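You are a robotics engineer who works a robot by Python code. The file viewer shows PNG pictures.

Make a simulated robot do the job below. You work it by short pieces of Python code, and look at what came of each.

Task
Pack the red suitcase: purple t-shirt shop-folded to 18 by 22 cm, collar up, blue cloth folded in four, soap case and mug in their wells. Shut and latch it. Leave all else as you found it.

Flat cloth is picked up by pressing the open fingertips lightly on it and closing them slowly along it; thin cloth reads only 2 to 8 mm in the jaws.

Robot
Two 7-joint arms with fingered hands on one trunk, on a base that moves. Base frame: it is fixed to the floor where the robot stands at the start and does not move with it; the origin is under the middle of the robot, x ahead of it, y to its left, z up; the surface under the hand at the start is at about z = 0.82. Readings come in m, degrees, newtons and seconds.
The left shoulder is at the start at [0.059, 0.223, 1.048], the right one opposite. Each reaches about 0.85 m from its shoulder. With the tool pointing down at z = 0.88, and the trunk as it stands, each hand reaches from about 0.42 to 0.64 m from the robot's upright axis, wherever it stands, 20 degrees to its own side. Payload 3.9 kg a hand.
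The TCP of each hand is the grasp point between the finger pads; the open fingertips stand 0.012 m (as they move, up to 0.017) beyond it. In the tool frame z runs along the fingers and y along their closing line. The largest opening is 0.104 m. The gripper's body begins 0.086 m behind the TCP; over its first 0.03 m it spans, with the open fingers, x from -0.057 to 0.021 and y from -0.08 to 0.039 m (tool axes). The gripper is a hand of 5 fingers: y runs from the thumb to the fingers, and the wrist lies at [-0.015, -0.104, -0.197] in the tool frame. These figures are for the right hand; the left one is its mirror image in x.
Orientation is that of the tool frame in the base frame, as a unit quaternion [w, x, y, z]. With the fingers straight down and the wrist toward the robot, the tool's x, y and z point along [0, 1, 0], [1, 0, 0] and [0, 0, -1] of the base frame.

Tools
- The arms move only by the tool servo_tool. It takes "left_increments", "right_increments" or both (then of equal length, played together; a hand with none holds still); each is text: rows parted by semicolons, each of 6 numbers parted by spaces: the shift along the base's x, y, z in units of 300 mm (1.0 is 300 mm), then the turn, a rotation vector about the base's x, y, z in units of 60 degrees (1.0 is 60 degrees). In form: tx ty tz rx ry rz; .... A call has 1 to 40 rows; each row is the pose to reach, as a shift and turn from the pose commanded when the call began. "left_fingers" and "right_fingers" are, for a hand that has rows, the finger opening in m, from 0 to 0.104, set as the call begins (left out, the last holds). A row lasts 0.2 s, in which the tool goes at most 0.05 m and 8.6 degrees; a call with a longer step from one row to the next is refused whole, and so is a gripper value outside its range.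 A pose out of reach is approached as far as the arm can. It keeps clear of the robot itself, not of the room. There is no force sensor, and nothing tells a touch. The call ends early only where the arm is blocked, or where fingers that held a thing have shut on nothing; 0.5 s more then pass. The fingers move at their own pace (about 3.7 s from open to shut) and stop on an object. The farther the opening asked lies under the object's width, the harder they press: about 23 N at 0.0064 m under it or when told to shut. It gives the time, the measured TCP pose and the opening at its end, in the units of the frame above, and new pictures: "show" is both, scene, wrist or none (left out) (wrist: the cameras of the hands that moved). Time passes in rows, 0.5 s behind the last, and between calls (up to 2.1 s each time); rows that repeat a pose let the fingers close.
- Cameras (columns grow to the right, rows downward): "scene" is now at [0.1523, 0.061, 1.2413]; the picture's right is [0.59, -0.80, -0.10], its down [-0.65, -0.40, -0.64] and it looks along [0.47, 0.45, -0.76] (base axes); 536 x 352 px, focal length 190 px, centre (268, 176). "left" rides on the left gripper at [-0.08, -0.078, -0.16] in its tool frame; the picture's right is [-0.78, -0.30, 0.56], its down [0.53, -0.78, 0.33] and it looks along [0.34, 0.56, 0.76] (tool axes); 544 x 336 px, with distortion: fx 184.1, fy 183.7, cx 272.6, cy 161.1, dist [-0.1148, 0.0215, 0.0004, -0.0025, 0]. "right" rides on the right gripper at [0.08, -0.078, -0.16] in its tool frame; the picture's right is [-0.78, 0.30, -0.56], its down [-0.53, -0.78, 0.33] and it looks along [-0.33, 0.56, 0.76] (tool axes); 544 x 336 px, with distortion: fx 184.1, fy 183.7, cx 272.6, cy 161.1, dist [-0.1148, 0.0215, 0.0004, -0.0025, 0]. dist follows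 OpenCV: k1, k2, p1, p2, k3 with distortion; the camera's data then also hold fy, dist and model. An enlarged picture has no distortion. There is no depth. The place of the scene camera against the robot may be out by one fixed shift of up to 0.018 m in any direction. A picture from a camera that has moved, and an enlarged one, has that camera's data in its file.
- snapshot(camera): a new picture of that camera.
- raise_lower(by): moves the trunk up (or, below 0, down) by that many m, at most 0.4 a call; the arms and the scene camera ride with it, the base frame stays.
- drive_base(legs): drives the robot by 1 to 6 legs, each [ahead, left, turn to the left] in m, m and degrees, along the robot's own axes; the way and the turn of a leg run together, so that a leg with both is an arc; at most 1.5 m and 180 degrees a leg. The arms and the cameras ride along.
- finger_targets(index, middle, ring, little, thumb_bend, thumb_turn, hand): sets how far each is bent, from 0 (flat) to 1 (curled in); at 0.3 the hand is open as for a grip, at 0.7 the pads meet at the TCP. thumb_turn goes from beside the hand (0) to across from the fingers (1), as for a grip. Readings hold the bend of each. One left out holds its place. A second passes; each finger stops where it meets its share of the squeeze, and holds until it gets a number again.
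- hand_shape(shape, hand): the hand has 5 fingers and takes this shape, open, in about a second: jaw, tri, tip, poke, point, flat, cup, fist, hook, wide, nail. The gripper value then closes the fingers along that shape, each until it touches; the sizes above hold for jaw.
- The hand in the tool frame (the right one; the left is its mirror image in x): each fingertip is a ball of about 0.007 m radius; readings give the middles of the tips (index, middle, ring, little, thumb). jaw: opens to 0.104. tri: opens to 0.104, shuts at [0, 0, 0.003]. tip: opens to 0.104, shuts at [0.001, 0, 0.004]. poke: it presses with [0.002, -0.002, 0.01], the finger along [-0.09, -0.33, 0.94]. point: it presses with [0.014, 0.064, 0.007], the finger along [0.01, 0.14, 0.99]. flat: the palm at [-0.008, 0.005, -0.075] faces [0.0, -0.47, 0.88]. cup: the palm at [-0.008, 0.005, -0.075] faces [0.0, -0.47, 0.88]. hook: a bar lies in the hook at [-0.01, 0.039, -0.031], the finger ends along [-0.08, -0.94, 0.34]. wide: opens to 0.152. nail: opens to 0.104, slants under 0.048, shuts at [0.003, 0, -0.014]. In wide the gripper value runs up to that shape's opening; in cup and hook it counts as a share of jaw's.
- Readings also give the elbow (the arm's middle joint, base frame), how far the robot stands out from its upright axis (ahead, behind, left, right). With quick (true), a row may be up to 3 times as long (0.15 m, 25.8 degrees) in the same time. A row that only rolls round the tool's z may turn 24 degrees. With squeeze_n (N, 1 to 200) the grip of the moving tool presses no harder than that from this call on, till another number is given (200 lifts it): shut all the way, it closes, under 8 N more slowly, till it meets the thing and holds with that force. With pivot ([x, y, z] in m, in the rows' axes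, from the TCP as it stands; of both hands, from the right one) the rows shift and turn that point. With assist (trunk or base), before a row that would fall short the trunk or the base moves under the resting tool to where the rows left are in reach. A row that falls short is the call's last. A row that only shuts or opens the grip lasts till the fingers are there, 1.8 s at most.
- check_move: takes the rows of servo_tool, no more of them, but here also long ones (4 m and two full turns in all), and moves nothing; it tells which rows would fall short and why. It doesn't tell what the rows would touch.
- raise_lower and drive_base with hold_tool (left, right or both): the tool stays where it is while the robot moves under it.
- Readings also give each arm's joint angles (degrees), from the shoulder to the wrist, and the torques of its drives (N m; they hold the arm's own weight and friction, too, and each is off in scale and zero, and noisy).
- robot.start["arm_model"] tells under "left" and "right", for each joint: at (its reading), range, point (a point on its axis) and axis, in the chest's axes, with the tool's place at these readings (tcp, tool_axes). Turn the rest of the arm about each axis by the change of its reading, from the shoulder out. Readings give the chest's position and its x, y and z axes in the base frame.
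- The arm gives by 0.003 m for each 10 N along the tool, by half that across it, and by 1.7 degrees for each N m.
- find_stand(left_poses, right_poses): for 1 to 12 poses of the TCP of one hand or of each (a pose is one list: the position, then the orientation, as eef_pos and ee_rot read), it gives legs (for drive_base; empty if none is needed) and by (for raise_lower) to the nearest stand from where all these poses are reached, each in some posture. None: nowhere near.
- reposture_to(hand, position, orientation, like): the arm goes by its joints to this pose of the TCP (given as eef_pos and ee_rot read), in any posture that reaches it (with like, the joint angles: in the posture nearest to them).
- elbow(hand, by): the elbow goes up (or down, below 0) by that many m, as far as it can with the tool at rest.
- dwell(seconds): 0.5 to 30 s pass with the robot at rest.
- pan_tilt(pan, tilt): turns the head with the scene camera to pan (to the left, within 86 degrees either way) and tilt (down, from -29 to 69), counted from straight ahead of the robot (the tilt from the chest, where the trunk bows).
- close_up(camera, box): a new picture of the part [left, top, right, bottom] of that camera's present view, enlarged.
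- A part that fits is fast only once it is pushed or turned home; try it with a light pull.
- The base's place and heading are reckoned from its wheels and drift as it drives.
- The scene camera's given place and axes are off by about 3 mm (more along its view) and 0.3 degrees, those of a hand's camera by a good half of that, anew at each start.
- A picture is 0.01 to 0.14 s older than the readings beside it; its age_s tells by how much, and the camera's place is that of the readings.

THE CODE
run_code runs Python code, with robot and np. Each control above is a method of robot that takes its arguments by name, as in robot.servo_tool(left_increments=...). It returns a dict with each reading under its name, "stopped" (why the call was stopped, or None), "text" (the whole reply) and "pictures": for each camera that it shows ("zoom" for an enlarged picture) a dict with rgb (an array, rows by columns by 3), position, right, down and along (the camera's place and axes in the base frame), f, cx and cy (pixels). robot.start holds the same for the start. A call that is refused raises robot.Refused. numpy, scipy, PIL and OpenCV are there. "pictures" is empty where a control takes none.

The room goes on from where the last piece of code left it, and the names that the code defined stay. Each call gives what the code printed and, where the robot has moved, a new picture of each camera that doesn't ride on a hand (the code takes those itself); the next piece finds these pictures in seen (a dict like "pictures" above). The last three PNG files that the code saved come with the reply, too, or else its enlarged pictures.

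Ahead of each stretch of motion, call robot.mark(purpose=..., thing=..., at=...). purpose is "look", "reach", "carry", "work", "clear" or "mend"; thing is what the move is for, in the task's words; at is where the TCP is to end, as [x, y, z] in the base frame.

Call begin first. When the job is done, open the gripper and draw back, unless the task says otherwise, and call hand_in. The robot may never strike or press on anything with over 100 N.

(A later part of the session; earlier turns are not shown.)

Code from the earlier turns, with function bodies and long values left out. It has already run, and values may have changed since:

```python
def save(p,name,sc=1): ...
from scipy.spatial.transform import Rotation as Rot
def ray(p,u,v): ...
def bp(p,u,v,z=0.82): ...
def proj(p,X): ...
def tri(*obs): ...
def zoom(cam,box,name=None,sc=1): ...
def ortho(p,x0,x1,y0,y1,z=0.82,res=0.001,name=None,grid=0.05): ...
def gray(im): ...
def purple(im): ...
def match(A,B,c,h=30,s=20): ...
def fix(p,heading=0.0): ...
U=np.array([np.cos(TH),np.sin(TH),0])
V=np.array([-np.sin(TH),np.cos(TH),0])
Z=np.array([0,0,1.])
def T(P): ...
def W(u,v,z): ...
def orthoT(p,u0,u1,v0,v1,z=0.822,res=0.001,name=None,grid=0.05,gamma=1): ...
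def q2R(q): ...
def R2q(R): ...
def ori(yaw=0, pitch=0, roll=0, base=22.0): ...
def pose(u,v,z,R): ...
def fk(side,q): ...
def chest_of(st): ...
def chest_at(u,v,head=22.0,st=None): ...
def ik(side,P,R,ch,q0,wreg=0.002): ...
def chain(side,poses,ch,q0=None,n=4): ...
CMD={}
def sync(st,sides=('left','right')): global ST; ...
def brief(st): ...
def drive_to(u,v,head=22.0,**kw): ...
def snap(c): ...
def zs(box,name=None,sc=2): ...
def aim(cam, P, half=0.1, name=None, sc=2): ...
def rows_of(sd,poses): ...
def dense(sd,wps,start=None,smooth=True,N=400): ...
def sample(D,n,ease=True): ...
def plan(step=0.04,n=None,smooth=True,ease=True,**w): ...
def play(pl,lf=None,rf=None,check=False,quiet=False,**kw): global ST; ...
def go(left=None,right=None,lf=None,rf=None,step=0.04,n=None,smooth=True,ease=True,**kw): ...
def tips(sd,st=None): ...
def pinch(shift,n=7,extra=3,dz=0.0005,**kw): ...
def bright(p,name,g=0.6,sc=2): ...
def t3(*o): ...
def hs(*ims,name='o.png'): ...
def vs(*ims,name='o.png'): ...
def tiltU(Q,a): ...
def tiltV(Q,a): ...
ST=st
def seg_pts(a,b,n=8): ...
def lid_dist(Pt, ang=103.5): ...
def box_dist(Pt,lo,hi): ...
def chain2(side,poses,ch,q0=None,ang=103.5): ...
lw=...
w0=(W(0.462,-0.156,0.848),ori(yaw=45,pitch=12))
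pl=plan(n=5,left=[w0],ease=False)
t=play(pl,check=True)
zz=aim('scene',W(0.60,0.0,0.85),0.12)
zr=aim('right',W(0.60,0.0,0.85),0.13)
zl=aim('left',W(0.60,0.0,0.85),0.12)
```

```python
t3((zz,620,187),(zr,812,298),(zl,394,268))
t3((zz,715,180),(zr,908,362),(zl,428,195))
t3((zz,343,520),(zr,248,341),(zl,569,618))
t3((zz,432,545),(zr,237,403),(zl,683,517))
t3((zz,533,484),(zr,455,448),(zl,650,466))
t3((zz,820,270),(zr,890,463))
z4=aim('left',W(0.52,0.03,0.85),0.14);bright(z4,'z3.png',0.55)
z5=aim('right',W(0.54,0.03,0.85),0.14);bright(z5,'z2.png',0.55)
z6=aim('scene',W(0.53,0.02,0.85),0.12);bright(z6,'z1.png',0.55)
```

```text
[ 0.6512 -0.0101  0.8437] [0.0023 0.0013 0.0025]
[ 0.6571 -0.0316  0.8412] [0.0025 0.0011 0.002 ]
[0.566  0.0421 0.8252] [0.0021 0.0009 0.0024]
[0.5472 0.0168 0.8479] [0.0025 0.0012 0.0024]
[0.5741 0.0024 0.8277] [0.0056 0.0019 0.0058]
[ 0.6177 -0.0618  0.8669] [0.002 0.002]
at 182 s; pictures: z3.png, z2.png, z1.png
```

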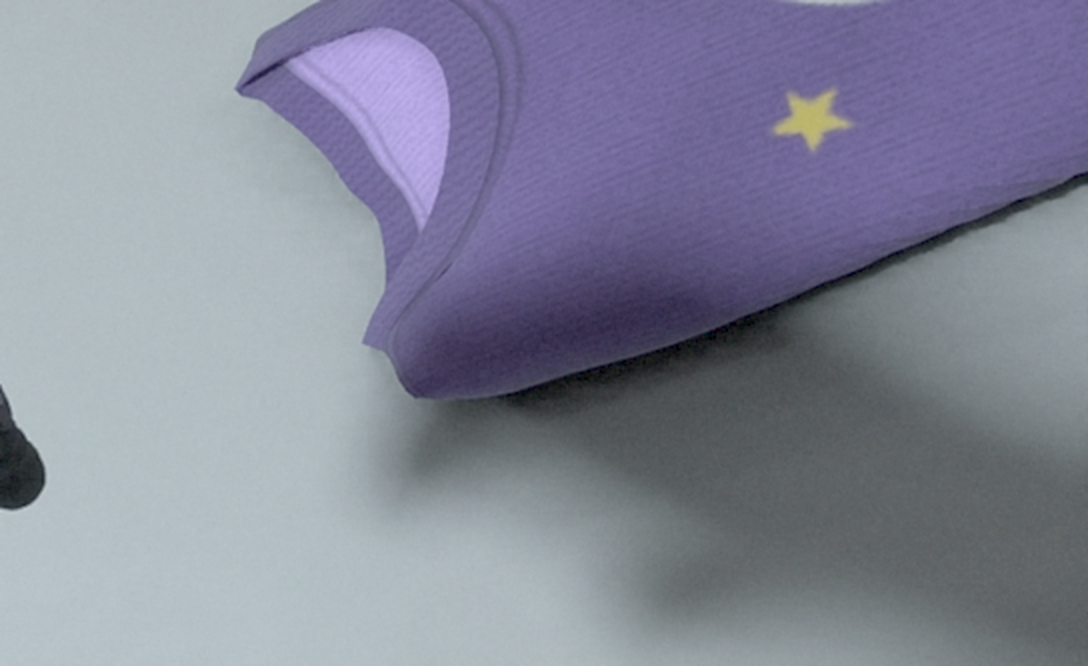

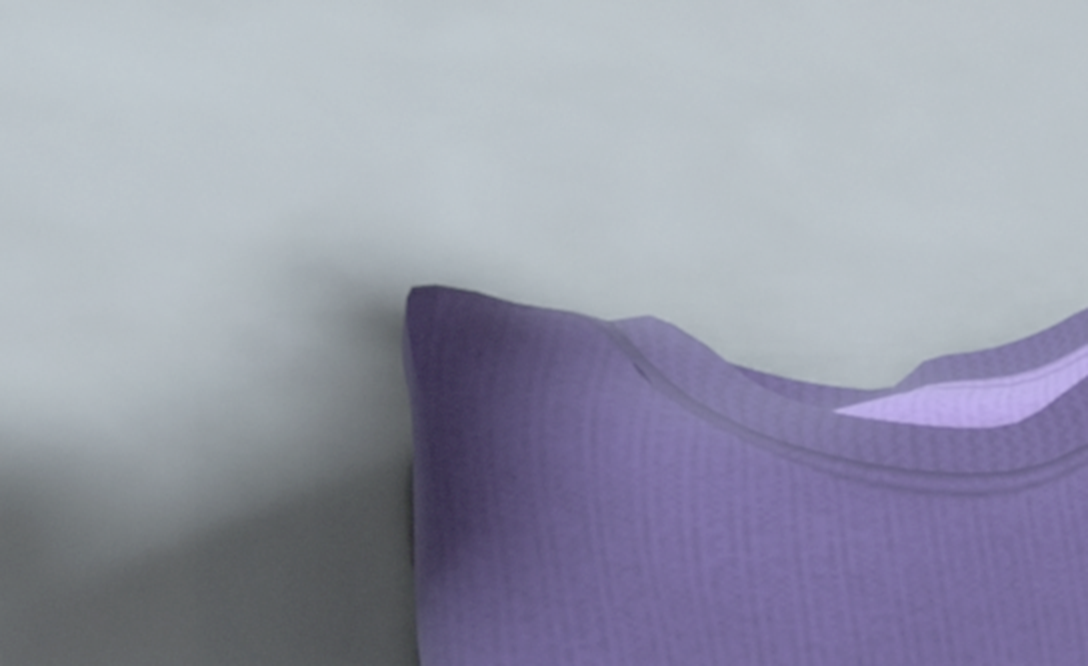

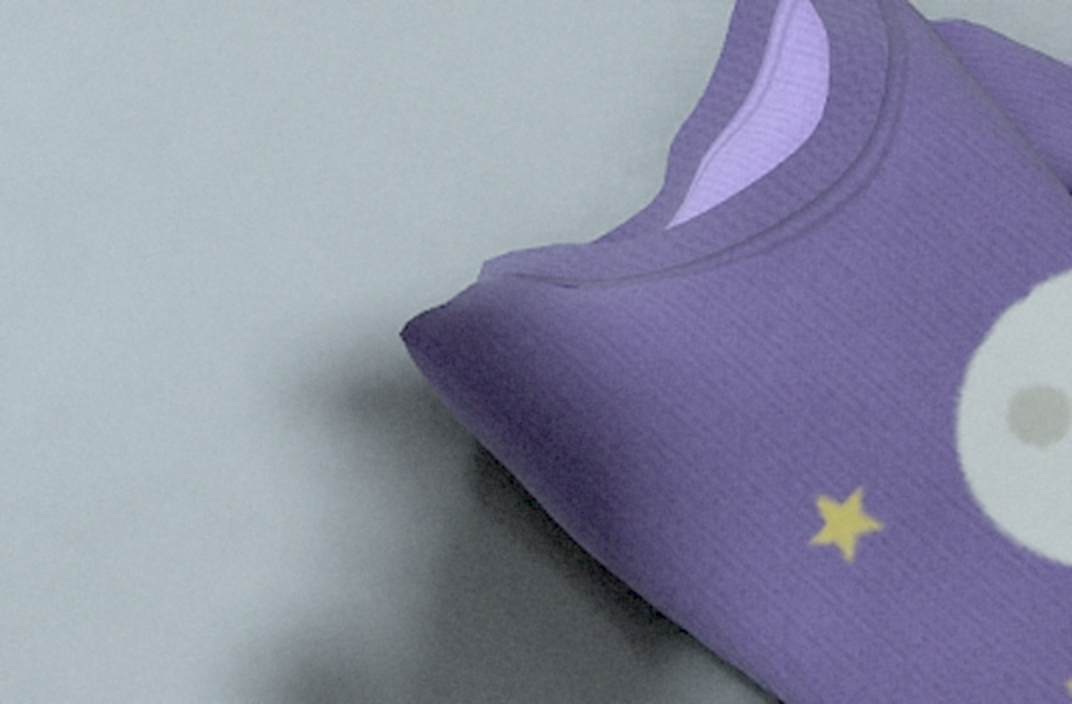

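```python
t3((z4,415,397),(z5,412,290));t3((z4,415,397),(z5,412,290),(z6,401,335))
t3((zr,812,298),(zl,394,268));t3((zr,908,362),(zl,428,195));t3((zr,248,341),(zl,569,618))
# coarse sphere model of a hand (right hand, tool frame) for hand-to-hand clearance
SPH=np.array([[0,0,-0.005,0.016],[-0.03,0.012,-0.01,0.018],[-0.015,0.03,-0.04,0.022],[-0.04,0.028,-0.045,0.016],[0,0.022,-0.08,0.024],[-0.035,0.022,-0.08,0.024],[0,-0.04,-0.035,0.015],[0,-0.055,-0.07,0.022],
 [0,-0.01,-0.105,0.026],[-0.033,-0.01,-0.105,0.026],[-0.015,-0.045,-0.125,0.038],[-0.015,-0.075,-0.16,0.042],[-0.015,-0.104,-0.197,0.058],[0.08,-0.078,-0.16,0.026],[0.045,-0.082,-0.168,0.014]])
def spheres(sd,P,Q):
    S=SPH.copy()
    if sd=='left': S[:,0]*=-1
    return P+Q.apply(S[:,:3]),S[:,3]
def hh(Lp,Rp):
    a,ra=spheres('left',*Lp);b,rb=spheres('right',*Rp)
    D=np.linalg.norm(a[:,None]-b[None],axis=-1)-ra[:,None]-rb[None];i,j=np.unravel_index(D.argmin(),D.shape);return round(D.min(),3),i,j
def case_clear(sd,P,Q,ang=103.5,div=True):
    c,r=spheres(sd,P,Q);c=T(c);out={}
    walls={'near':([0.403,0.58,0.82],[0.408,0.862,0.898]),'far':([0.808,0.58,0.82],[0.813,0.862,0.898]),'front':([0.403,0.58,0.82],[0.813,0.585,0.898]),'back':([0.403,0.857,0.82],[0.813,0.862,0.898]),'div':([0.64,0.58,0.82],[0.645,0.862,0.874]),'div2':([0.64,0.75,0.82],[0.81,0.755,0.874])}
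    for k,(lo,hi) in walls.items():
        d=[box_dist(p,lo,hi)-x for p,x in zip(c,r)]
        if min(d)<0.02: out[k]=(round(min(d),3),int(np.argmin(d)))
    d=[lid_dist(p,ang)-x for p,x in zip(c,r)]
    if min(d)<0.04: out['lid']=(round(min(d),3),int(np.argmin(d)))
    return out
Lp=(W(0.545,0.04,0.84),ori(yaw=-38,pitch=0));Rp=(W(0.645,-0.035,0.838),ori(yaw=42,pitch=0))
print(hh(Lp,Rp))
ch=chest_of(ST);ql=chain2('left',[Lp],ch);qr=chain2('right',[(W(0.58,-0.15,0.95),ori(yaw=25)),Rp],ch)
```

```text
[0.5323 0.053  0.8444] [0.001 0.001]
[0.5328 0.0518 0.8457] [0.0023 0.0006 0.0025]
[ 0.6505 -0.0092  0.843 ] [0.0016 0.0016]
[ 0.6563 -0.0305  0.8406] [0.0009 0.0009]
[0.5655 0.043  0.8242] [0.0014 0.0014]
(np.float64(0.039), np.int64(8), np.int64(13))
left [0.545 0.04  0.84 ] q [  76.   47. -114.  102.   41.  -28.   47.] err 0.000 0.0 elbow [0.33 0.33 1.2 ] lid 0.59 case 0.39 table 0.22
right [ 0.58 -0.15  0.95] q [  66.   30.  -80.  103. -139.   67. -129.] err 0.000 0.0 elbow [ 0.37 -0.49  1.14] lid 1.10 case 0.82 table 0.32
right [ 0.645 -0.035  0.838] q [  61.    5.  -84.   59. -128.   43. -161.] err 0.000 0.0 elbow [ 0.39 -0.35  1.1 ] lid 0.99 case 0.71 table 0.22
at 182 s; pictures: none, as the robot has not moved
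```

```python
Lp=(W(0.536,0.034,0.840),ori(yaw=-40,pitch=18));Rp=(W(0.636,-0.037,0.844),ori(yaw=36,pitch=-22))
print('hands',hh(Lp,Rp))
c,A=chest_of(ST)
def ch_mod(ch,dz):
    c,A=ch;return (c+dz*Z-A[:,0]*dz*0.15,A)
chl=ch_mod((c,A),-0.09)
ql=chain2('left',[Lp],chl);qr=chain2('right',[(W(0.58,-0.15,0.95),ori(yaw=25)),Rp],chl)
def pair(u,v,z,al,pl_=0,pr=0,tilt=0,s_=0.128,yl=-87,yr=-11):
    a=U*np.cos(np.radians(al))+V*np.sin(np.radians(al));l=np.cross(Z,a);c=W(u,v,z)
    Rt=Rot.from_rotvec(l*np.radians(tilt))  # tilt>0: tops of the hands lean toward the collar direction
    return (c+l*s_/2,Rt*ori(yaw=al+yl,pitch=pl_)),(c-l*s_/2,Rt*ori(yaw=al+yr,pitch=pr))
seq=[pair(0.56,-0.03,1.0,47,10,-5),pair(0.53,-0.06,1.2,47,15,15),pair(0.53,-0.06,1.36,47,20,30)]
ql=chain2('left',[p[0] for p in seq],(c,A),ql);qr=chain2('right',[p[1] for p in seq],(c,A),qr);print([hh(*p)[0] for p in seq])
for ur,vr,hd in ((0.08,0.42,45),(0.10,0.45,35)):
    print(ur,vr,hd);cw=chest_at(ur,vr,22+hd)
    seq=[pair(0.523,0.72,1.36,90,20,30),pair(0.523,0.83,1.27,90,15,25),pair(0.523,0.70,1.14,90,10,15),pair(0.523,0.60,1.04,90,5,5),pair(0.523,0.72,0.99,90,0,0),pair(0.523,0.805,0.87,90,-5,-5)]
    chain2('left',[p[0] for p in seq],cw,ql);chain2('right',[p[1] for p in seq],cw,qr)
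    for p in seq: print(hh(*p)[0],case_clear('left',*p[0]),case_clear('right',*p[1]))
```

```text
hands (np.float64(0.06), np.int64(4), np.int64(13))
left [0.536 0.034 0.84 ] q [  68.   63. -100.  119.   19.  -24.   58.] err 0.000 0.0 elbow [0.27 0.39 1.11] lid 0.53 case 0.31 table 0.18
right [ 0.58 -0.15  0.95] q [  75.   31.  -76.  110. -129.   77. -128.] err 0.000 0.0 elbow [ 0.4  -0.49  1.1 ] lid 1.10 case 0.82 table 0.28
right [ 0.636 -0.037  0.844] q [  72.   -5.  -77.   50. -117.   75. -162.] err 0.000 0.0 elbow [ 0.43 -0.29  1.08] lid 0.95 case 0.66 table 0.25
left [0.513 0.014 1.   ] q [  85.   60. -102.  126.   46.  -39.   46.] err 0.000 0.0 elbow [0.29 0.38 1.24] lid 0.57 case 0.41 table 0.36
left [ 0.483 -0.016  1.2  ] q [108.  59. -87. 133.  76. -56.  44.] err 0.000 0.0 elbow [0.28 0.38 1.32] lid 0.59 case 0.48 table 0.50
left [ 0.483 -0.016  1.36 ] q [122.  54. -75. 118.  97. -66.  35.] err 0.000 0.0 elbow [0.28 0.36 1.37] lid 0.62 case 0.54 table 0.50
right [ 0.607 -0.074  1.   ] q [  70.   14.  -72.   86. -127.   73. -148.] err 0.000 0.0 elbow [ 0.41 -0.4   1.16] lid 1.05 case 0.78 table 0.34
right [ 0.577 -0.104  1.2  ] q [  80.   25.  -58.  110. -125.   79. -140.] err 0.000 0.0 elbow [ 0.41 -0.46  1.22] lid 1.15 case 0.91 table 0.40
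right [ 0.577 -0.104  1.36 ] q [  92.   24.  -49.  106. -122.   79. -141.] err 0.000 0.0 elbow [ 0.41 -0.46  1.28] lid 1.20 case 0.99 table 0.46
[np.float64(0.051), np.float64(0.065), np.float64(0.075)]
0.08 0.42 45
left [0.459 0.72  1.36 ] q [119.  24. -82.  93.  86. -59.  37.] err 0.000 0.0 elbow [0.04 0.85 1.41] lid 0.39 case 0.59 table 0.61
left [0.459 0.83  1.27 ] q [108.  31. -85.  86.  89. -55.  20.] err 0.000 0.0 elbow [0.02 0.89 1.35] lid 0.29 case 0.54 table 0.60
left [0.459 0.7   1.14 ] q [ 98.  23. -90. 105.  64. -57.  51.] err 0.000 0.0 elbow [0.07 0.88 1.31] lid 0.27 case 0.43 table 0.50
left [0.459 0.6   1.04 ] q [ 90.   9. -95. 106.  50. -64.  67.] err 0.000 0.0 elbow [0.14 0.84 1.26] lid 0.27 case 0.34 table 0.41
left [0.459 0.72  0.99 ] q [ 86.  19. -98.  95.  60. -52.  45.] err 0.000 0.0 elbow [0.09 0.87 1.24] lid 0.20 case 0.29 table 0.37
left [0.459 0.805 0.87 ] q [  76.   18. -101.   72.   68.  -41.   23.] err 0.000 0.0 elbow [0.09 0.86 1.18] lid 0.10 case 0.18 table 0.26
right [0.587 0.72  1.36 ] q [  86.   37.  -41.   91. -110.   72. -168.] err 0.000 0.0 elbow [0.57 0.32 1.26] lid 0.50 case 0.44 table 0.44
right [0.587 0.83  1.27 ] q [  85.   25.  -53.   75. -116.   61. -170.] err 0.000 0.0 elbow [0.55 0.4  1.25] lid 0.36 case 0.39 table 0.43
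right [0.587 0.7   1.14 ] q [  70.   46.  -54.  100. -112.   62. -166.] err 0.000 0.0 elbow [0.56 0.27 1.19] lid 0.41 case 0.39 table 0.37
right [0.587 0.6   1.04 ] q [  59.   61.  -57.  110. -109.   59. -169.] err 0.000 0.0 elbow [0.55 0.18 1.18] lid 0.46 case 0.34 table 0.36
right [0.587 0.72  0.99 ] q [  66.   37.  -65.   86. -116.   61. -170.] err 0.000 0.0 elbow [0.55 0.31 1.16] lid 0.31 case 0.28 table 0.34
right [0.587 0.805 0.87 ] q [  81.   15. -112.   53.  -90.   33. -170.] err 0.005 2.6 elbow [0.52 0.44 1.2 ] lid 0.19 case 0.18 table 0.25
0.075 {} {}
0.071 {} {}
0.064 {} {}
0.05 {} {}
0.041 {} {}
0.034 {'near': (np.float64(0.003), 6), 'back': (np.float64(0.002), 3), 'lid': (np.float64(0.008), 3)} {'back': (np.float64(0.002), 2), 'div': (np.float64(0.004), 1), 'lid': (np.float64(0.012), 2)}
0.1 0.45 35
left [0.459 0.72  1.36 ] q [122.  35. -82. 106.  83. -67.  49.] err 0.000 0.0 elbow [0.07 0.91 1.41] lid 0.37 case 0.55 table 0.58
left [0.459 0.83  1.27 ] q [112.  46. -86. 104.  83. -59.  33.] err 0.000 0.0 elbow [0.04 0.95 1.35] lid 0.29 case 0.54 table 0.58
left [0.459 0.7   1.14 ] q [101.  33. -91. 119.  59. -65.  64.] err 0.000 0.0 elbow [0.12 0.93 1.31] lid 0.25 case 0.43 table 0.50
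left [0.459 0.6   1.04 ] q [ 91.  16. -97. 118.  46. -72.  79.] err 0.000 0.0 elbow [0.2  0.88 1.26] lid 0.22 case 0.34 table 0.41
left [0.459 0.72  0.99 ] q [  88.   31. -102.  111.   52.  -57.   61.] err 0.000 0.0 elbow [0.13 0.93 1.25] lid 0.19 case 0.29 table 0.37
left [0.459 0.805 0.87 ] q [  79.   32. -108.   92.   55.  -41.   46.] err 0.000 0.0 elbow [0.12 0.93 1.2 ] lid 0.10 case 0.18 table 0.26
right [0.587 0.72  1.36 ] q [  87.   28.  -42.   90. -108.   71. -169.] err 0.000 0.0 elbow [0.56 0.32 1.26] lid 0.50 case 0.44 table 0.44
right [0.587 0.83  1.27 ] q [  88.   17.  -59.   74. -111.   58. -170.] err 0.000 0.0 elbow [0.54 0.39 1.26] lid 0.36 case 0.41 table 0.44
right [0.587 0.7   1.14 ] q [  75.   39.  -61.   99. -110.   60. -167.] err 0.000 0.0 elbow [0.56 0.26 1.2 ] lid 0.41 case 0.39 table 0.38
right [0.587 0.6   1.04 ] q [  72.   54.  -72.  108. -106.   54. -170.] err 0.000 0.0 elbow [0.54 0.18 1.2 ] lid 0.46 case 0.34 table 0.38
right [0.587 0.72  0.99 ] q [  73.   30.  -78.   85. -111.   56. -169.] err 0.000 0.0 elbow [0.55 0.31 1.18] lid 0.31 case 0.29 table 0.36
right [0.587 0.805 0.87 ] q [  81.    6. -114.   53.  -90.   32. -170.] err 0.006 3.3 elbow [0.51 0.44 1.2 ] lid 0.19 case 0.18 table 0.25
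0.075 {} {}
0.071 {} {}
0.064 {} {}
0.05 {} {}
0.041 {} {}
0.034 {'near': (np.float64(0.003), 6), 'back': (np.float64(0.002), 3), 'lid': (np.float64(0.008), 3)} {'back': (np.float64(0.002), 2), 'div': (np.float64(0.004), 1), 'lid': (np.float64(0.012), 2)}
at 182 s; pictures: none, as the robot has not moved
```

```python
robot.mark(purpose='reach',thing='purple t-shirt, both shoulders',at=list(map(float,W(0.586,0.0,0.842))))
st=robot.raise_lower(by=-0.09);sync(st);brief(st)
QL=ori(yaw=-40,pitch=18);QR=ori(yaw=32,pitch=-22)
dL=U*np.cos(np.radians(-40))+V*np.sin(np.radians(-40));dR=U*np.cos(np.radians(32))+V*np.sin(np.radians(32))
GL=W(0.536,0.034,0.840);GR=W(0.636,-0.037,0.844)
lw=[(GL-dL*0.025+Z*0.05,ori(yaw=-38,pitch=14)),(GL-dL*0.012+Z*0.012,QL),(GL,QL)]
rw=[(W(0.59,-0.15,0.96),ori(yaw=24,pitch=-10)),(GR+dR*0.012+Z*0.05,QR),(GR+dR*0.008+Z*0.012,QR),(GR,QR)]
print(T(CMD['left'][0]),T(CMD['right'][0]))
pl=plan(step=0.035,left=lw[:1],right=rw[:2])
pl={'left':pl['left']+sample(dense('left',lw[1:],start=lw[0]),5),'right':pl['right']+sample(dense('right',rw[2:],start=rw[1]),5)}
print(min(hh(a,b)[0] for a,b in zip(pl['left'],pl['right'])))
t=play(pl,check=True)
if 'every row' in t:
    st=play(pl,lf=0.034,rf=0.036)
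    print(tips('left'),tips('right'))
    zl=aim('left',GL,0.07);bright(zl,'z1.png',0.55);zr=aim('right',GR,0.07);bright(zr,'z2.png',0.55)
```

```text
t 183.2 stopped None base [0.1338, -0.072, 22.0] T [ 0.0971 -0.1169] chest [ 0.0789 -0.115   1.168 ]
  left [0.5093 0.1402 0.8909] err [0. 0. 0.] ang 0.0 w 0.0365 elbow [0.21 0.42 1.12] q [60.6, 74.3, -70.3, 125.5, 58.0, -52.9, 32.2]
  right [ 0.5029 -0.3114  1.02  ] err [0. 0. 0.] ang 0.0 w 0.0336 elbow [ 0.3  -0.61  1.12] q [72.8, 58.6, -55.7, 133.0, -117.7, 89.9, -123.4]
[0.5093 0.1402 0.8909] [ 0.5029 -0.3114  1.02  ]
0.06
every row is in reach
t 187.3 stopped None base [0.1337, -0.072, 22.0] T [ 0.097  -0.1168] chest [ 0.0794 -0.1134  1.1689]
  left [0.5361 0.0345 0.8402] err [0.0581 0.5013 0.2   ] ang 0.3 w 0.0342 elbow [0.24 0.39 1.05] q [47.4, 61.8, -71.2, 120.1, 33.3, -31.1, 34.8]
  right [ 0.6372 -0.038   0.8424] err [ 1.1787 -0.9551 -1.6   ] ang 0.2 w 0.0352 elbow [ 0.44 -0.3   1.09] q [79.2, -3.5, -86.0, 51.3, -109.4, 71.7, -155.9]
[[0.5508 0.0146 0.845 ]
 [0.5614 0.0279 0.8444]
 [0.5701 0.0403 0.8482]
 [0.5794 0.053  0.8599]
 [0.5194 0.0488 0.8298]] [[ 0.653  -0.0214  0.829 ]
 [ 0.6611 -0.0353  0.8295]
 [ 0.6704 -0.0487  0.8321]
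 [ 0.6854 -0.0582  0.8431]
 [ 0.6149 -0.0509  0.8491]]
at 187 s; pictures: scene, z1.png, z2.png
```

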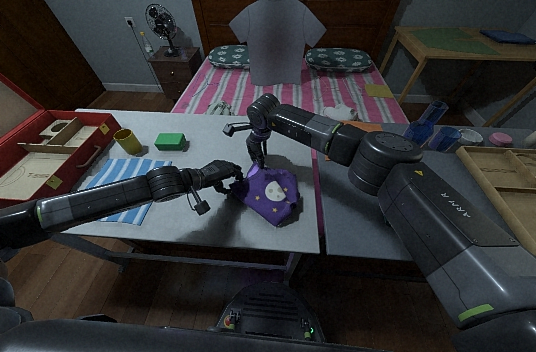

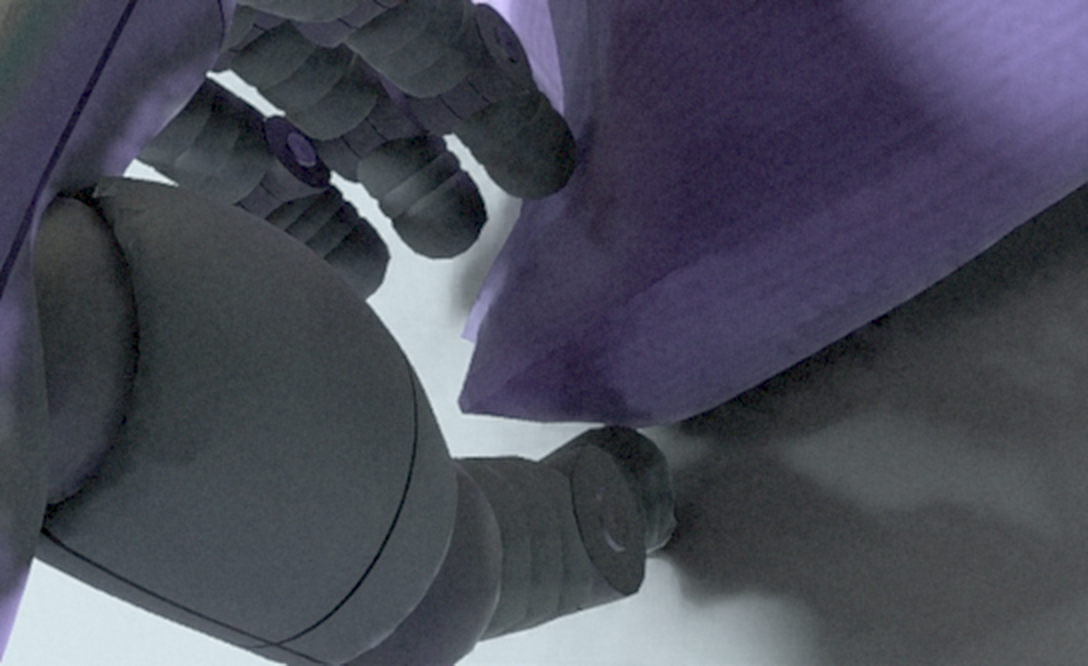

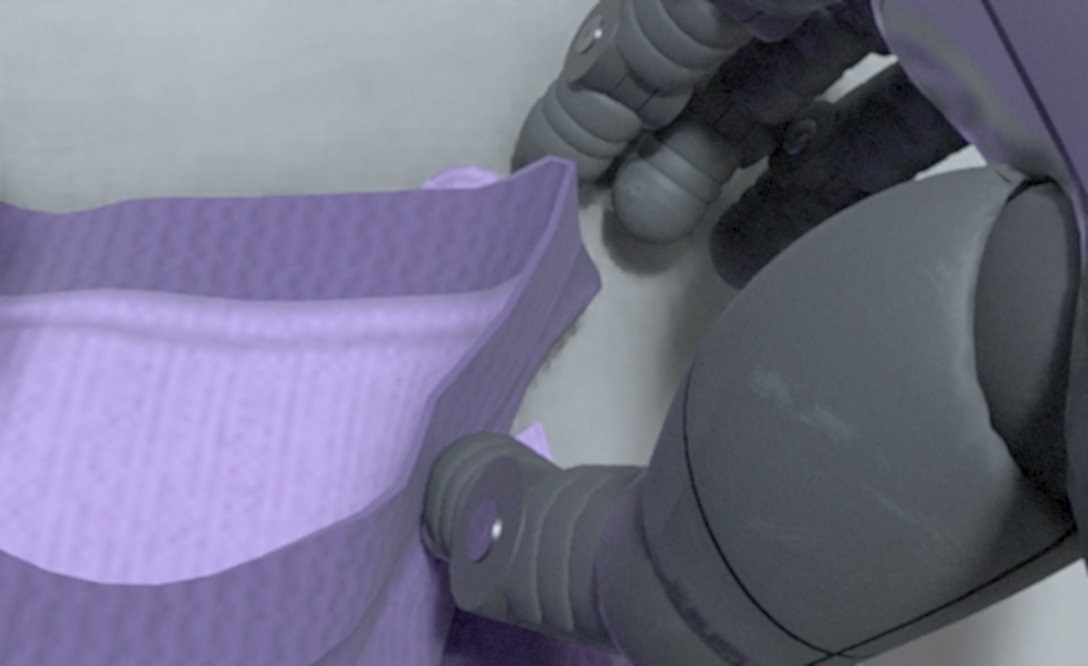

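```python
zz=aim('scene',W(0.63,-0.02,0.845),0.08);bright(zz,'z1.png',0.55)
zl2=aim('left',W(0.63,-0.02,0.845),0.08);bright(zl2,'z3.png',0.55)
```

```text
at 187 s; pictures: z1.png, z3.png
```

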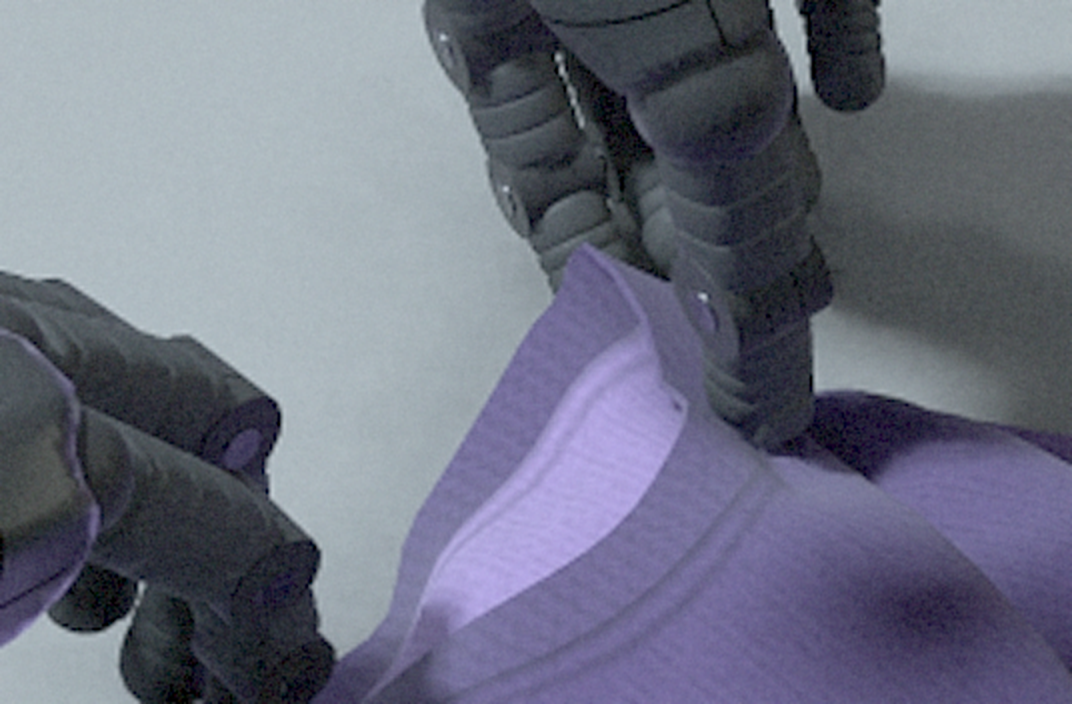

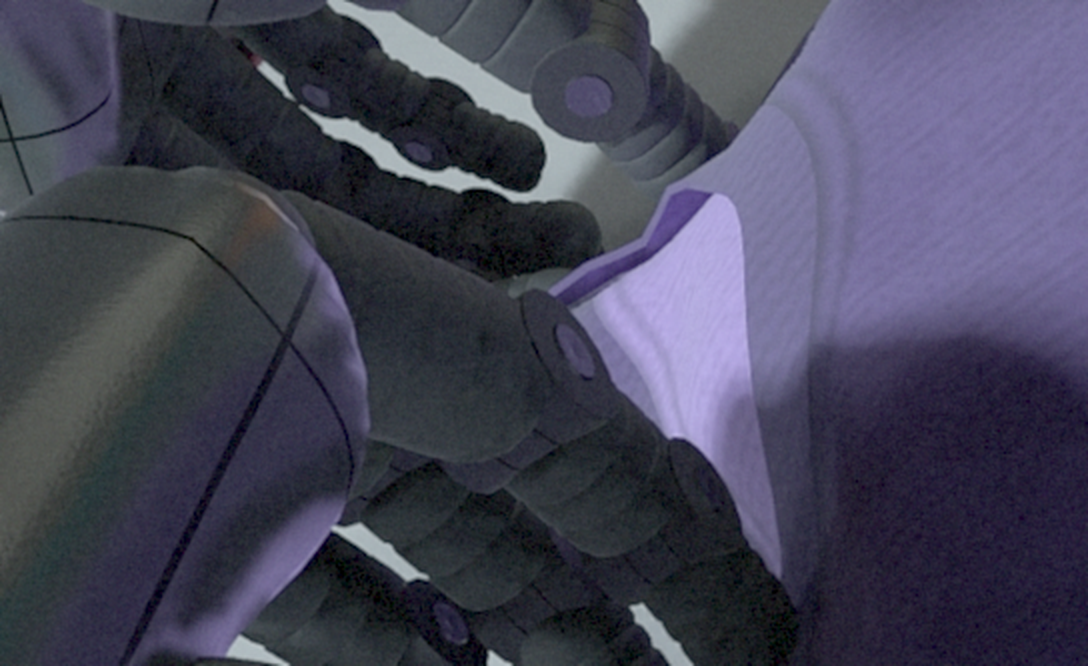

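```python
t3((zz,585,244),(zr,555,158));t3((zz,683,405),(zr,430,400),(zl2,668,187));t3((zz,645,325),(zr,520,275),(zl2,595,297))
for z in (0.825,0.83,0.835,0.84,0.845): print(z,T(bp(zr,598/2,283/2,z)),T(bp(zr,460/2,172/2,z)),T(bp(zr,538/2,425/2,z)))
```

```text
[ 0.6498 -0.0212  0.8431] [0.0032 0.0032]
[ 0.6174 -0.0417  0.8482] [0.001  0.005  0.0042]
[ 0.6393 -0.0328  0.8378] [0.0022 0.0017 0.0006]
0.825 [ 0.6518 -0.0428  0.825 ] [ 0.64   -0.0179  0.825 ] [ 0.6344 -0.0565  0.825 ]
0.83 [ 0.6502 -0.041   0.83  ] [ 0.6386 -0.0168  0.83  ] [ 0.6331 -0.0544  0.83  ]
0.835 [ 0.6485 -0.0393  0.835 ] [ 0.6372 -0.0157  0.835 ] [ 0.6319 -0.0523  0.835 ]
0.84 [ 0.6468 -0.0376  0.84  ] [ 0.6359 -0.0147  0.84  ] [ 0.6307 -0.0503  0.84  ]
0.845 [ 0.6451 -0.0359  0.845 ] [ 0.6345 -0.0136  0.845 ] [ 0.6294 -0.0482  0.845 ]
at 187 s; pictures: none, as the robot has not moved
```

```python
lR=np.cross(Z,dR)
st=pinch({'left':dL*0.002,'right':lR*0.005-Z*0.002},n=2,extra=7,dz=0)
zl=aim('left',GL,0.07);bright(zl,'z1.png',0.55);zr=aim('right',GR,0.07);bright(zr,'z2.png',0.55)
```

```text
t 189.5 stopped None base [0.1337, -0.072, 22.0] T [ 0.097  -0.1168] chest [ 0.0801 -0.1133  1.1689]
  left [0.5386 0.0335 0.839 ] err [ 1.0294  0.7755 -1.    ] ang 0.3 w 0.0 elbow [0.25 0.39 1.05] q [47.3, 61.4, -71.1, 119.7, 32.9, -31.1, 34.9]
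  right [ 0.6349 -0.0337  0.8409] err [ 1.559 -0.935 -1.1  ] ang 0.2 w 0.0 elbow [ 0.43 -0.3   1.09] q [79.1, -4.0, -86.2, 51.4, -109.6, 71.6, -155.2]
at 190 s; pictures: scene, z1.png, z2.png
```

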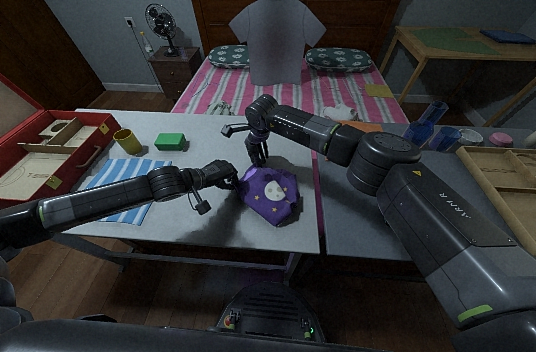

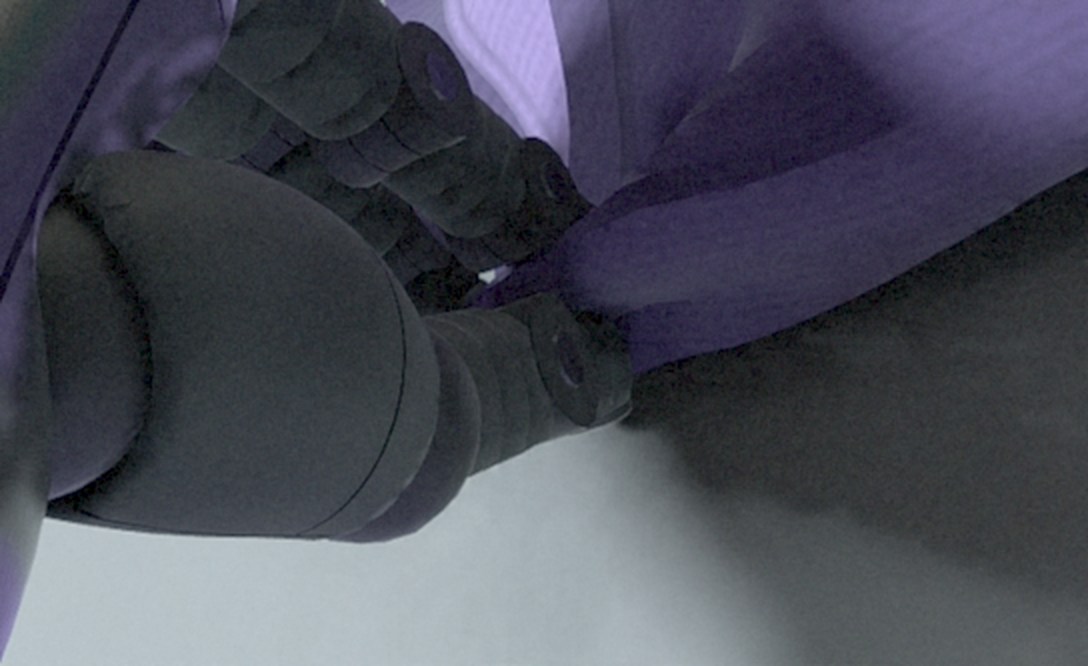

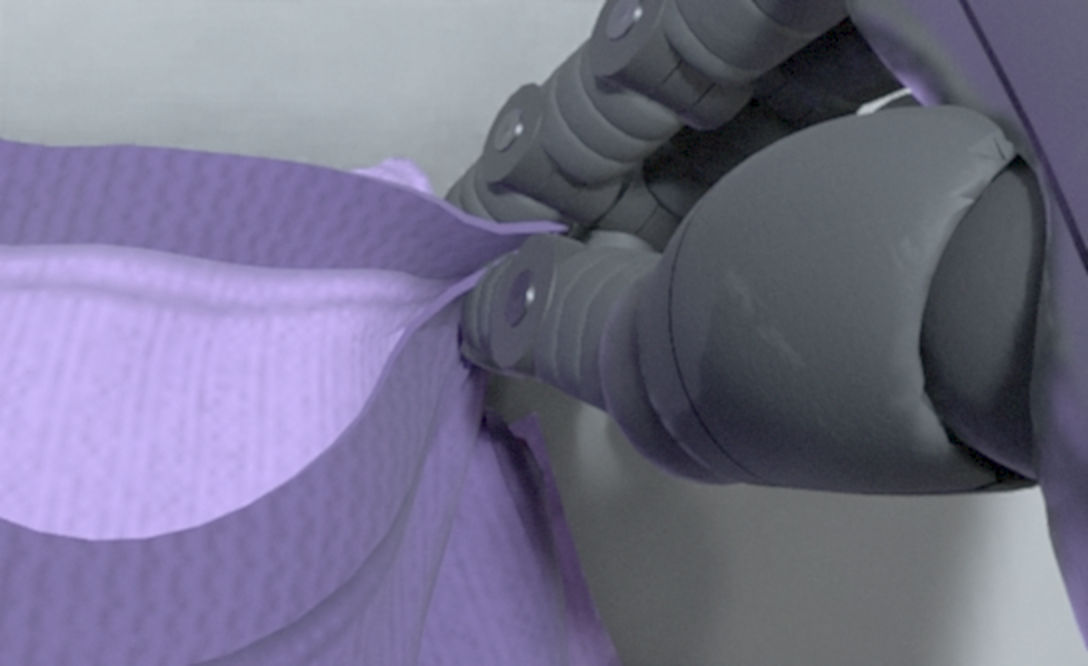

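```python
import inspect
brief(ST)
p=snap('scene'); bright(p,'s.png',1.0)
pl_=snap('left'); bright(pl_,'l.png',0.8)
pr_=snap('right'); bright(pr_,'r.png',0.8)
```

```text
t 189.5 stopped None base [0.1337, -0.072, 22.0] T [ 0.097  -0.1168] chest [ 0.0801 -0.1133  1.1689]
  left [0.5386 0.0335 0.839 ] err [ 1.0294  0.7755 -1.    ] ang 0.3 w 0.0 elbow [0.25 0.39 1.05] q [47.3, 61.4, -71.1, 119.7, 32.9, -31.1, 34.9]
  right [ 0.6349 -0.0337  0.8409] err [ 1.559 -0.935 -1.1  ] ang 0.2 w 0.0 elbow [ 0.43 -0.3   1.09] q [79.1, -4.0, -86.2, 51.4, -109.6, 71.6, -155.2]
at 190 s; pictures: s.png, l.png, r.png
```

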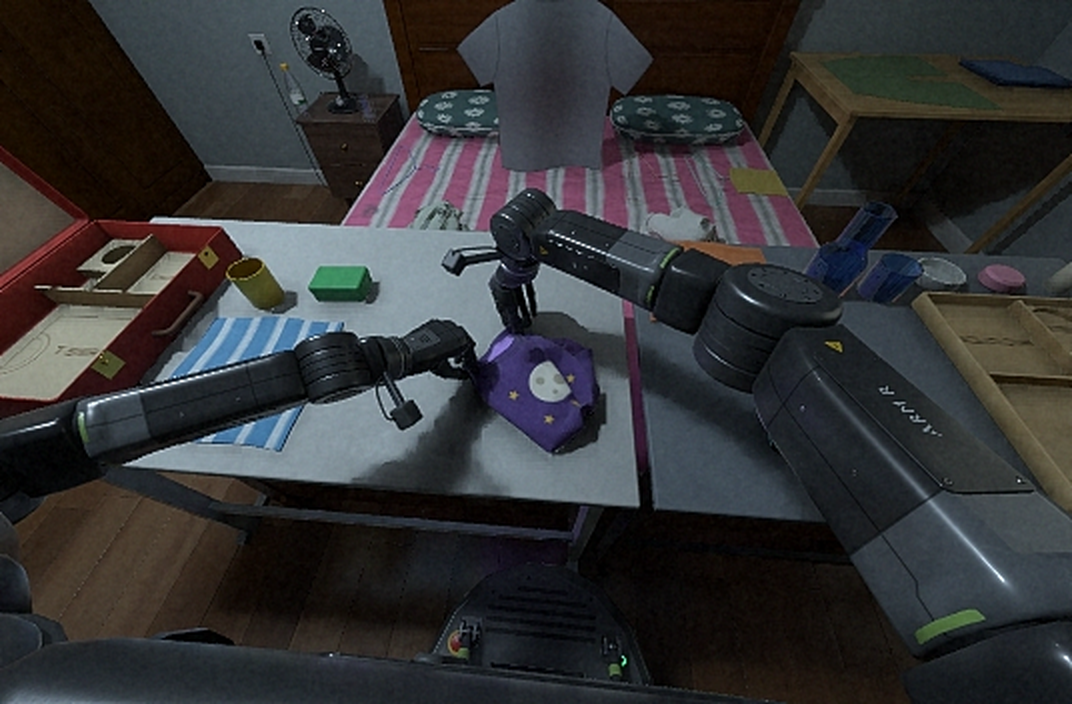

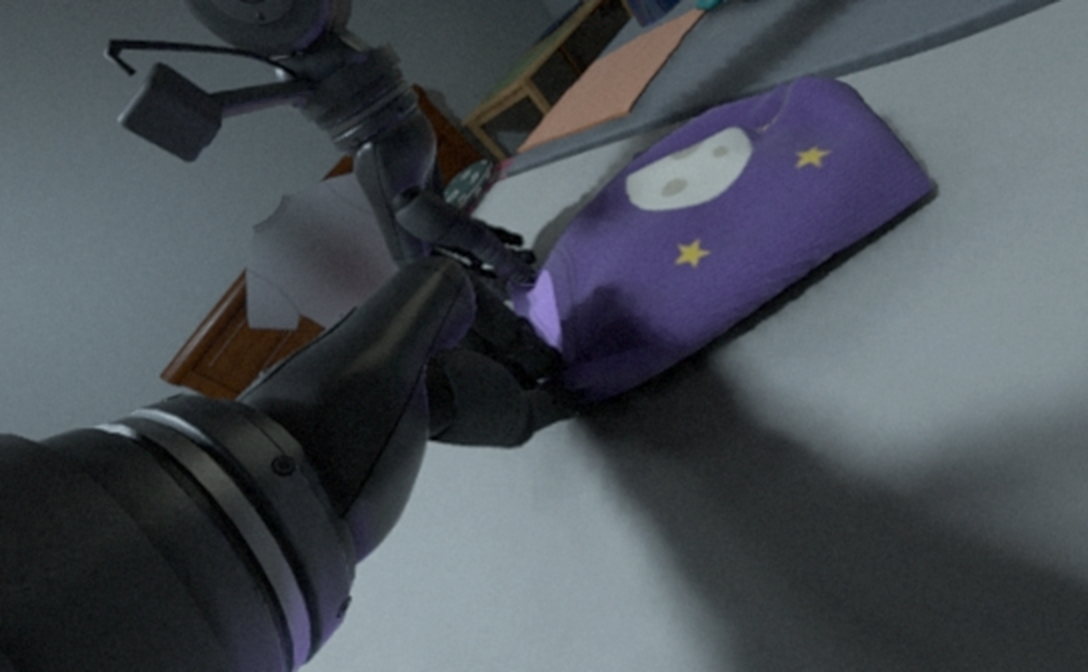

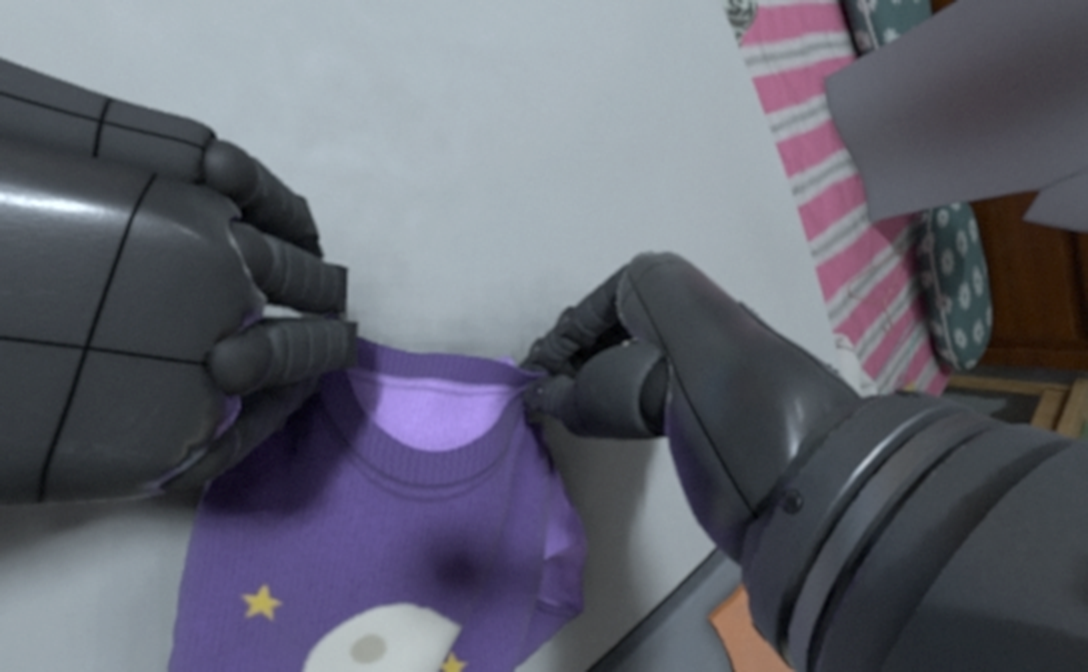

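```python
A=[pair(0.575,-0.015,0.90,47,16,-18,s_=0.119,yr=-15),pair(0.56,-0.03,1.0,47,12,-8,s_=0.122,yr=-16),pair(0.54,-0.05,1.14,47,14,8,s_=0.124,yr=-18),pair(0.53,-0.06,1.25,47,17,20,s_=0.124,yr=-18)]
print(T(CMD['left'][0]),T(CMD['right'][0]))
for a in A: print(T(a[0][0]),T(a[1][0]),hh(*a))
ch=chest_of(ST)
chain2('left',[a[0] for a in A],ch);chain2('right',[a[1] for a in A],ch)
t=go([a[0] for a in A],[a[1] for a in A],step=0.03,check=True)
```

```text
[0.5375 0.0327 0.84  ] [ 0.6334 -0.0328  0.842 ]
[0.5315 0.0256 0.9   ] [ 0.6185 -0.0556  0.9   ] (np.float64(0.05), np.int64(4), np.int64(13))
[0.5154 0.0116 1.    ] [ 0.6046 -0.0716  1.    ] (np.float64(0.045), np.int64(8), np.int64(13))
[ 0.4947 -0.0077  1.14  ] [ 0.5853 -0.0923  1.14  ] (np.float64(0.046), np.int64(8), np.int64(13))
[ 0.4847 -0.0177  1.25  ] [ 0.5753 -0.1023  1.25  ] (np.float64(0.056), np.int64(4), np.int64(13))
left [0.531 0.026 0.9  ] q [ 56.  63. -70. 126.  44. -41.  32.] err 0.000 0.0 elbow [0.26 0.39 1.07] lid 0.53 case 0.29 table 0.24
left [0.515 0.012 1.   ] q [ 71.  60. -65. 131.  62. -59.  33.] err 0.000 0.0 elbow [0.29 0.38 1.11] lid 0.53 case 0.31 table 0.30
left [ 0.495 -0.008  1.14 ] q [ 90.  54. -56. 130.  80. -74.  37.] err 0.000 0.0 elbow [0.33 0.36 1.17] lid 0.56 case 0.36 table 0.35
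left [ 0.485 -0.018  1.25 ] q [104.  47. -51. 120.  89. -83.  38.] err 0.000 0.0 elbow [0.35 0.34 1.23] lid 0.60 case 0.41 table 0.40
right [ 0.619 -0.056  0.9  ] q [  83.    6.  -84.   70. -111.   75. -147.] err 0.000 0.0 elbow [ 0.44 -0.35  1.12] lid 0.98 case 0.70 table 0.30
right [ 0.605 -0.072  1.   ] q [  90.   14.  -79.   88. -112.   79. -138.] err 0.000 0.0 elbow [ 0.44 -0.4   1.16] lid 1.04 case 0.77 table 0.34
right [ 0.585 -0.092  1.14 ] q [  99.   22.  -70.  102. -114.   82. -130.] err 0.000 0.0 elbow [ 0.43 -0.45  1.21] lid 1.11 case 0.86 table 0.38
right [ 0.575 -0.102  1.25 ] q [ 107.   25.  -63.  104. -113.   83. -130.] err 0.000 0.0 elbow [ 0.41 -0.46  1.25] lid 1.15 case 0.92 table 0.40
every row is in reach
at 190 s; pictures: scene
```

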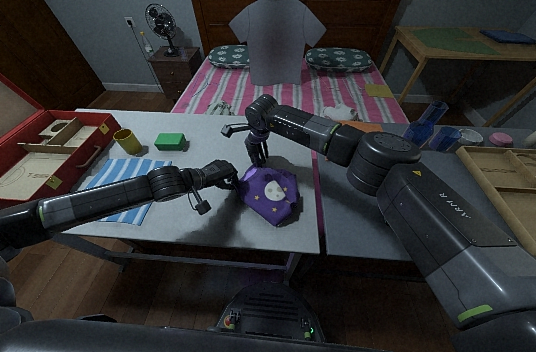

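```python
robot.mark(purpose='carry',thing='purple t-shirt',at=list(map(float,A[1][0][0])))
st=go([a[0] for a in A[:2]],[a[1] for a in A[:2]],step=0.025)
z=aim('scene',W(0.55,-0.06,0.92),0.22);bright(z,'s.png',0.7)
pl_=snap('left'); bright(pl_,'l.png',0.8)
pr_=snap('right'); bright(pr_,'r.png',0.8)
```

```text
t 191.5 stopped None base [0.1337, -0.072, 22.0] T [ 0.097  -0.1168] chest [ 0.0798 -0.1139  1.1694]
  left [0.5159 0.0122 0.9989] err [ 0.5568  0.6113 -1.1   ] ang 0.3 w 0.0 elbow [0.29 0.38 1.11] q [71.4, 60.5, -65.2, 131.7, 61.0, -58.8, 33.7]
  right [ 0.6062 -0.0724  0.999 ] err [ 1.6212 -0.7669 -1.    ] ang 0.1 w 0.0 elbow [ 0.44 -0.41  1.16] q [90.8, 15.1, -80.3, 88.2, -111.3, 77.2, -137.8]
at 192 s; pictures: scene, s.png, l.png, r.png
```

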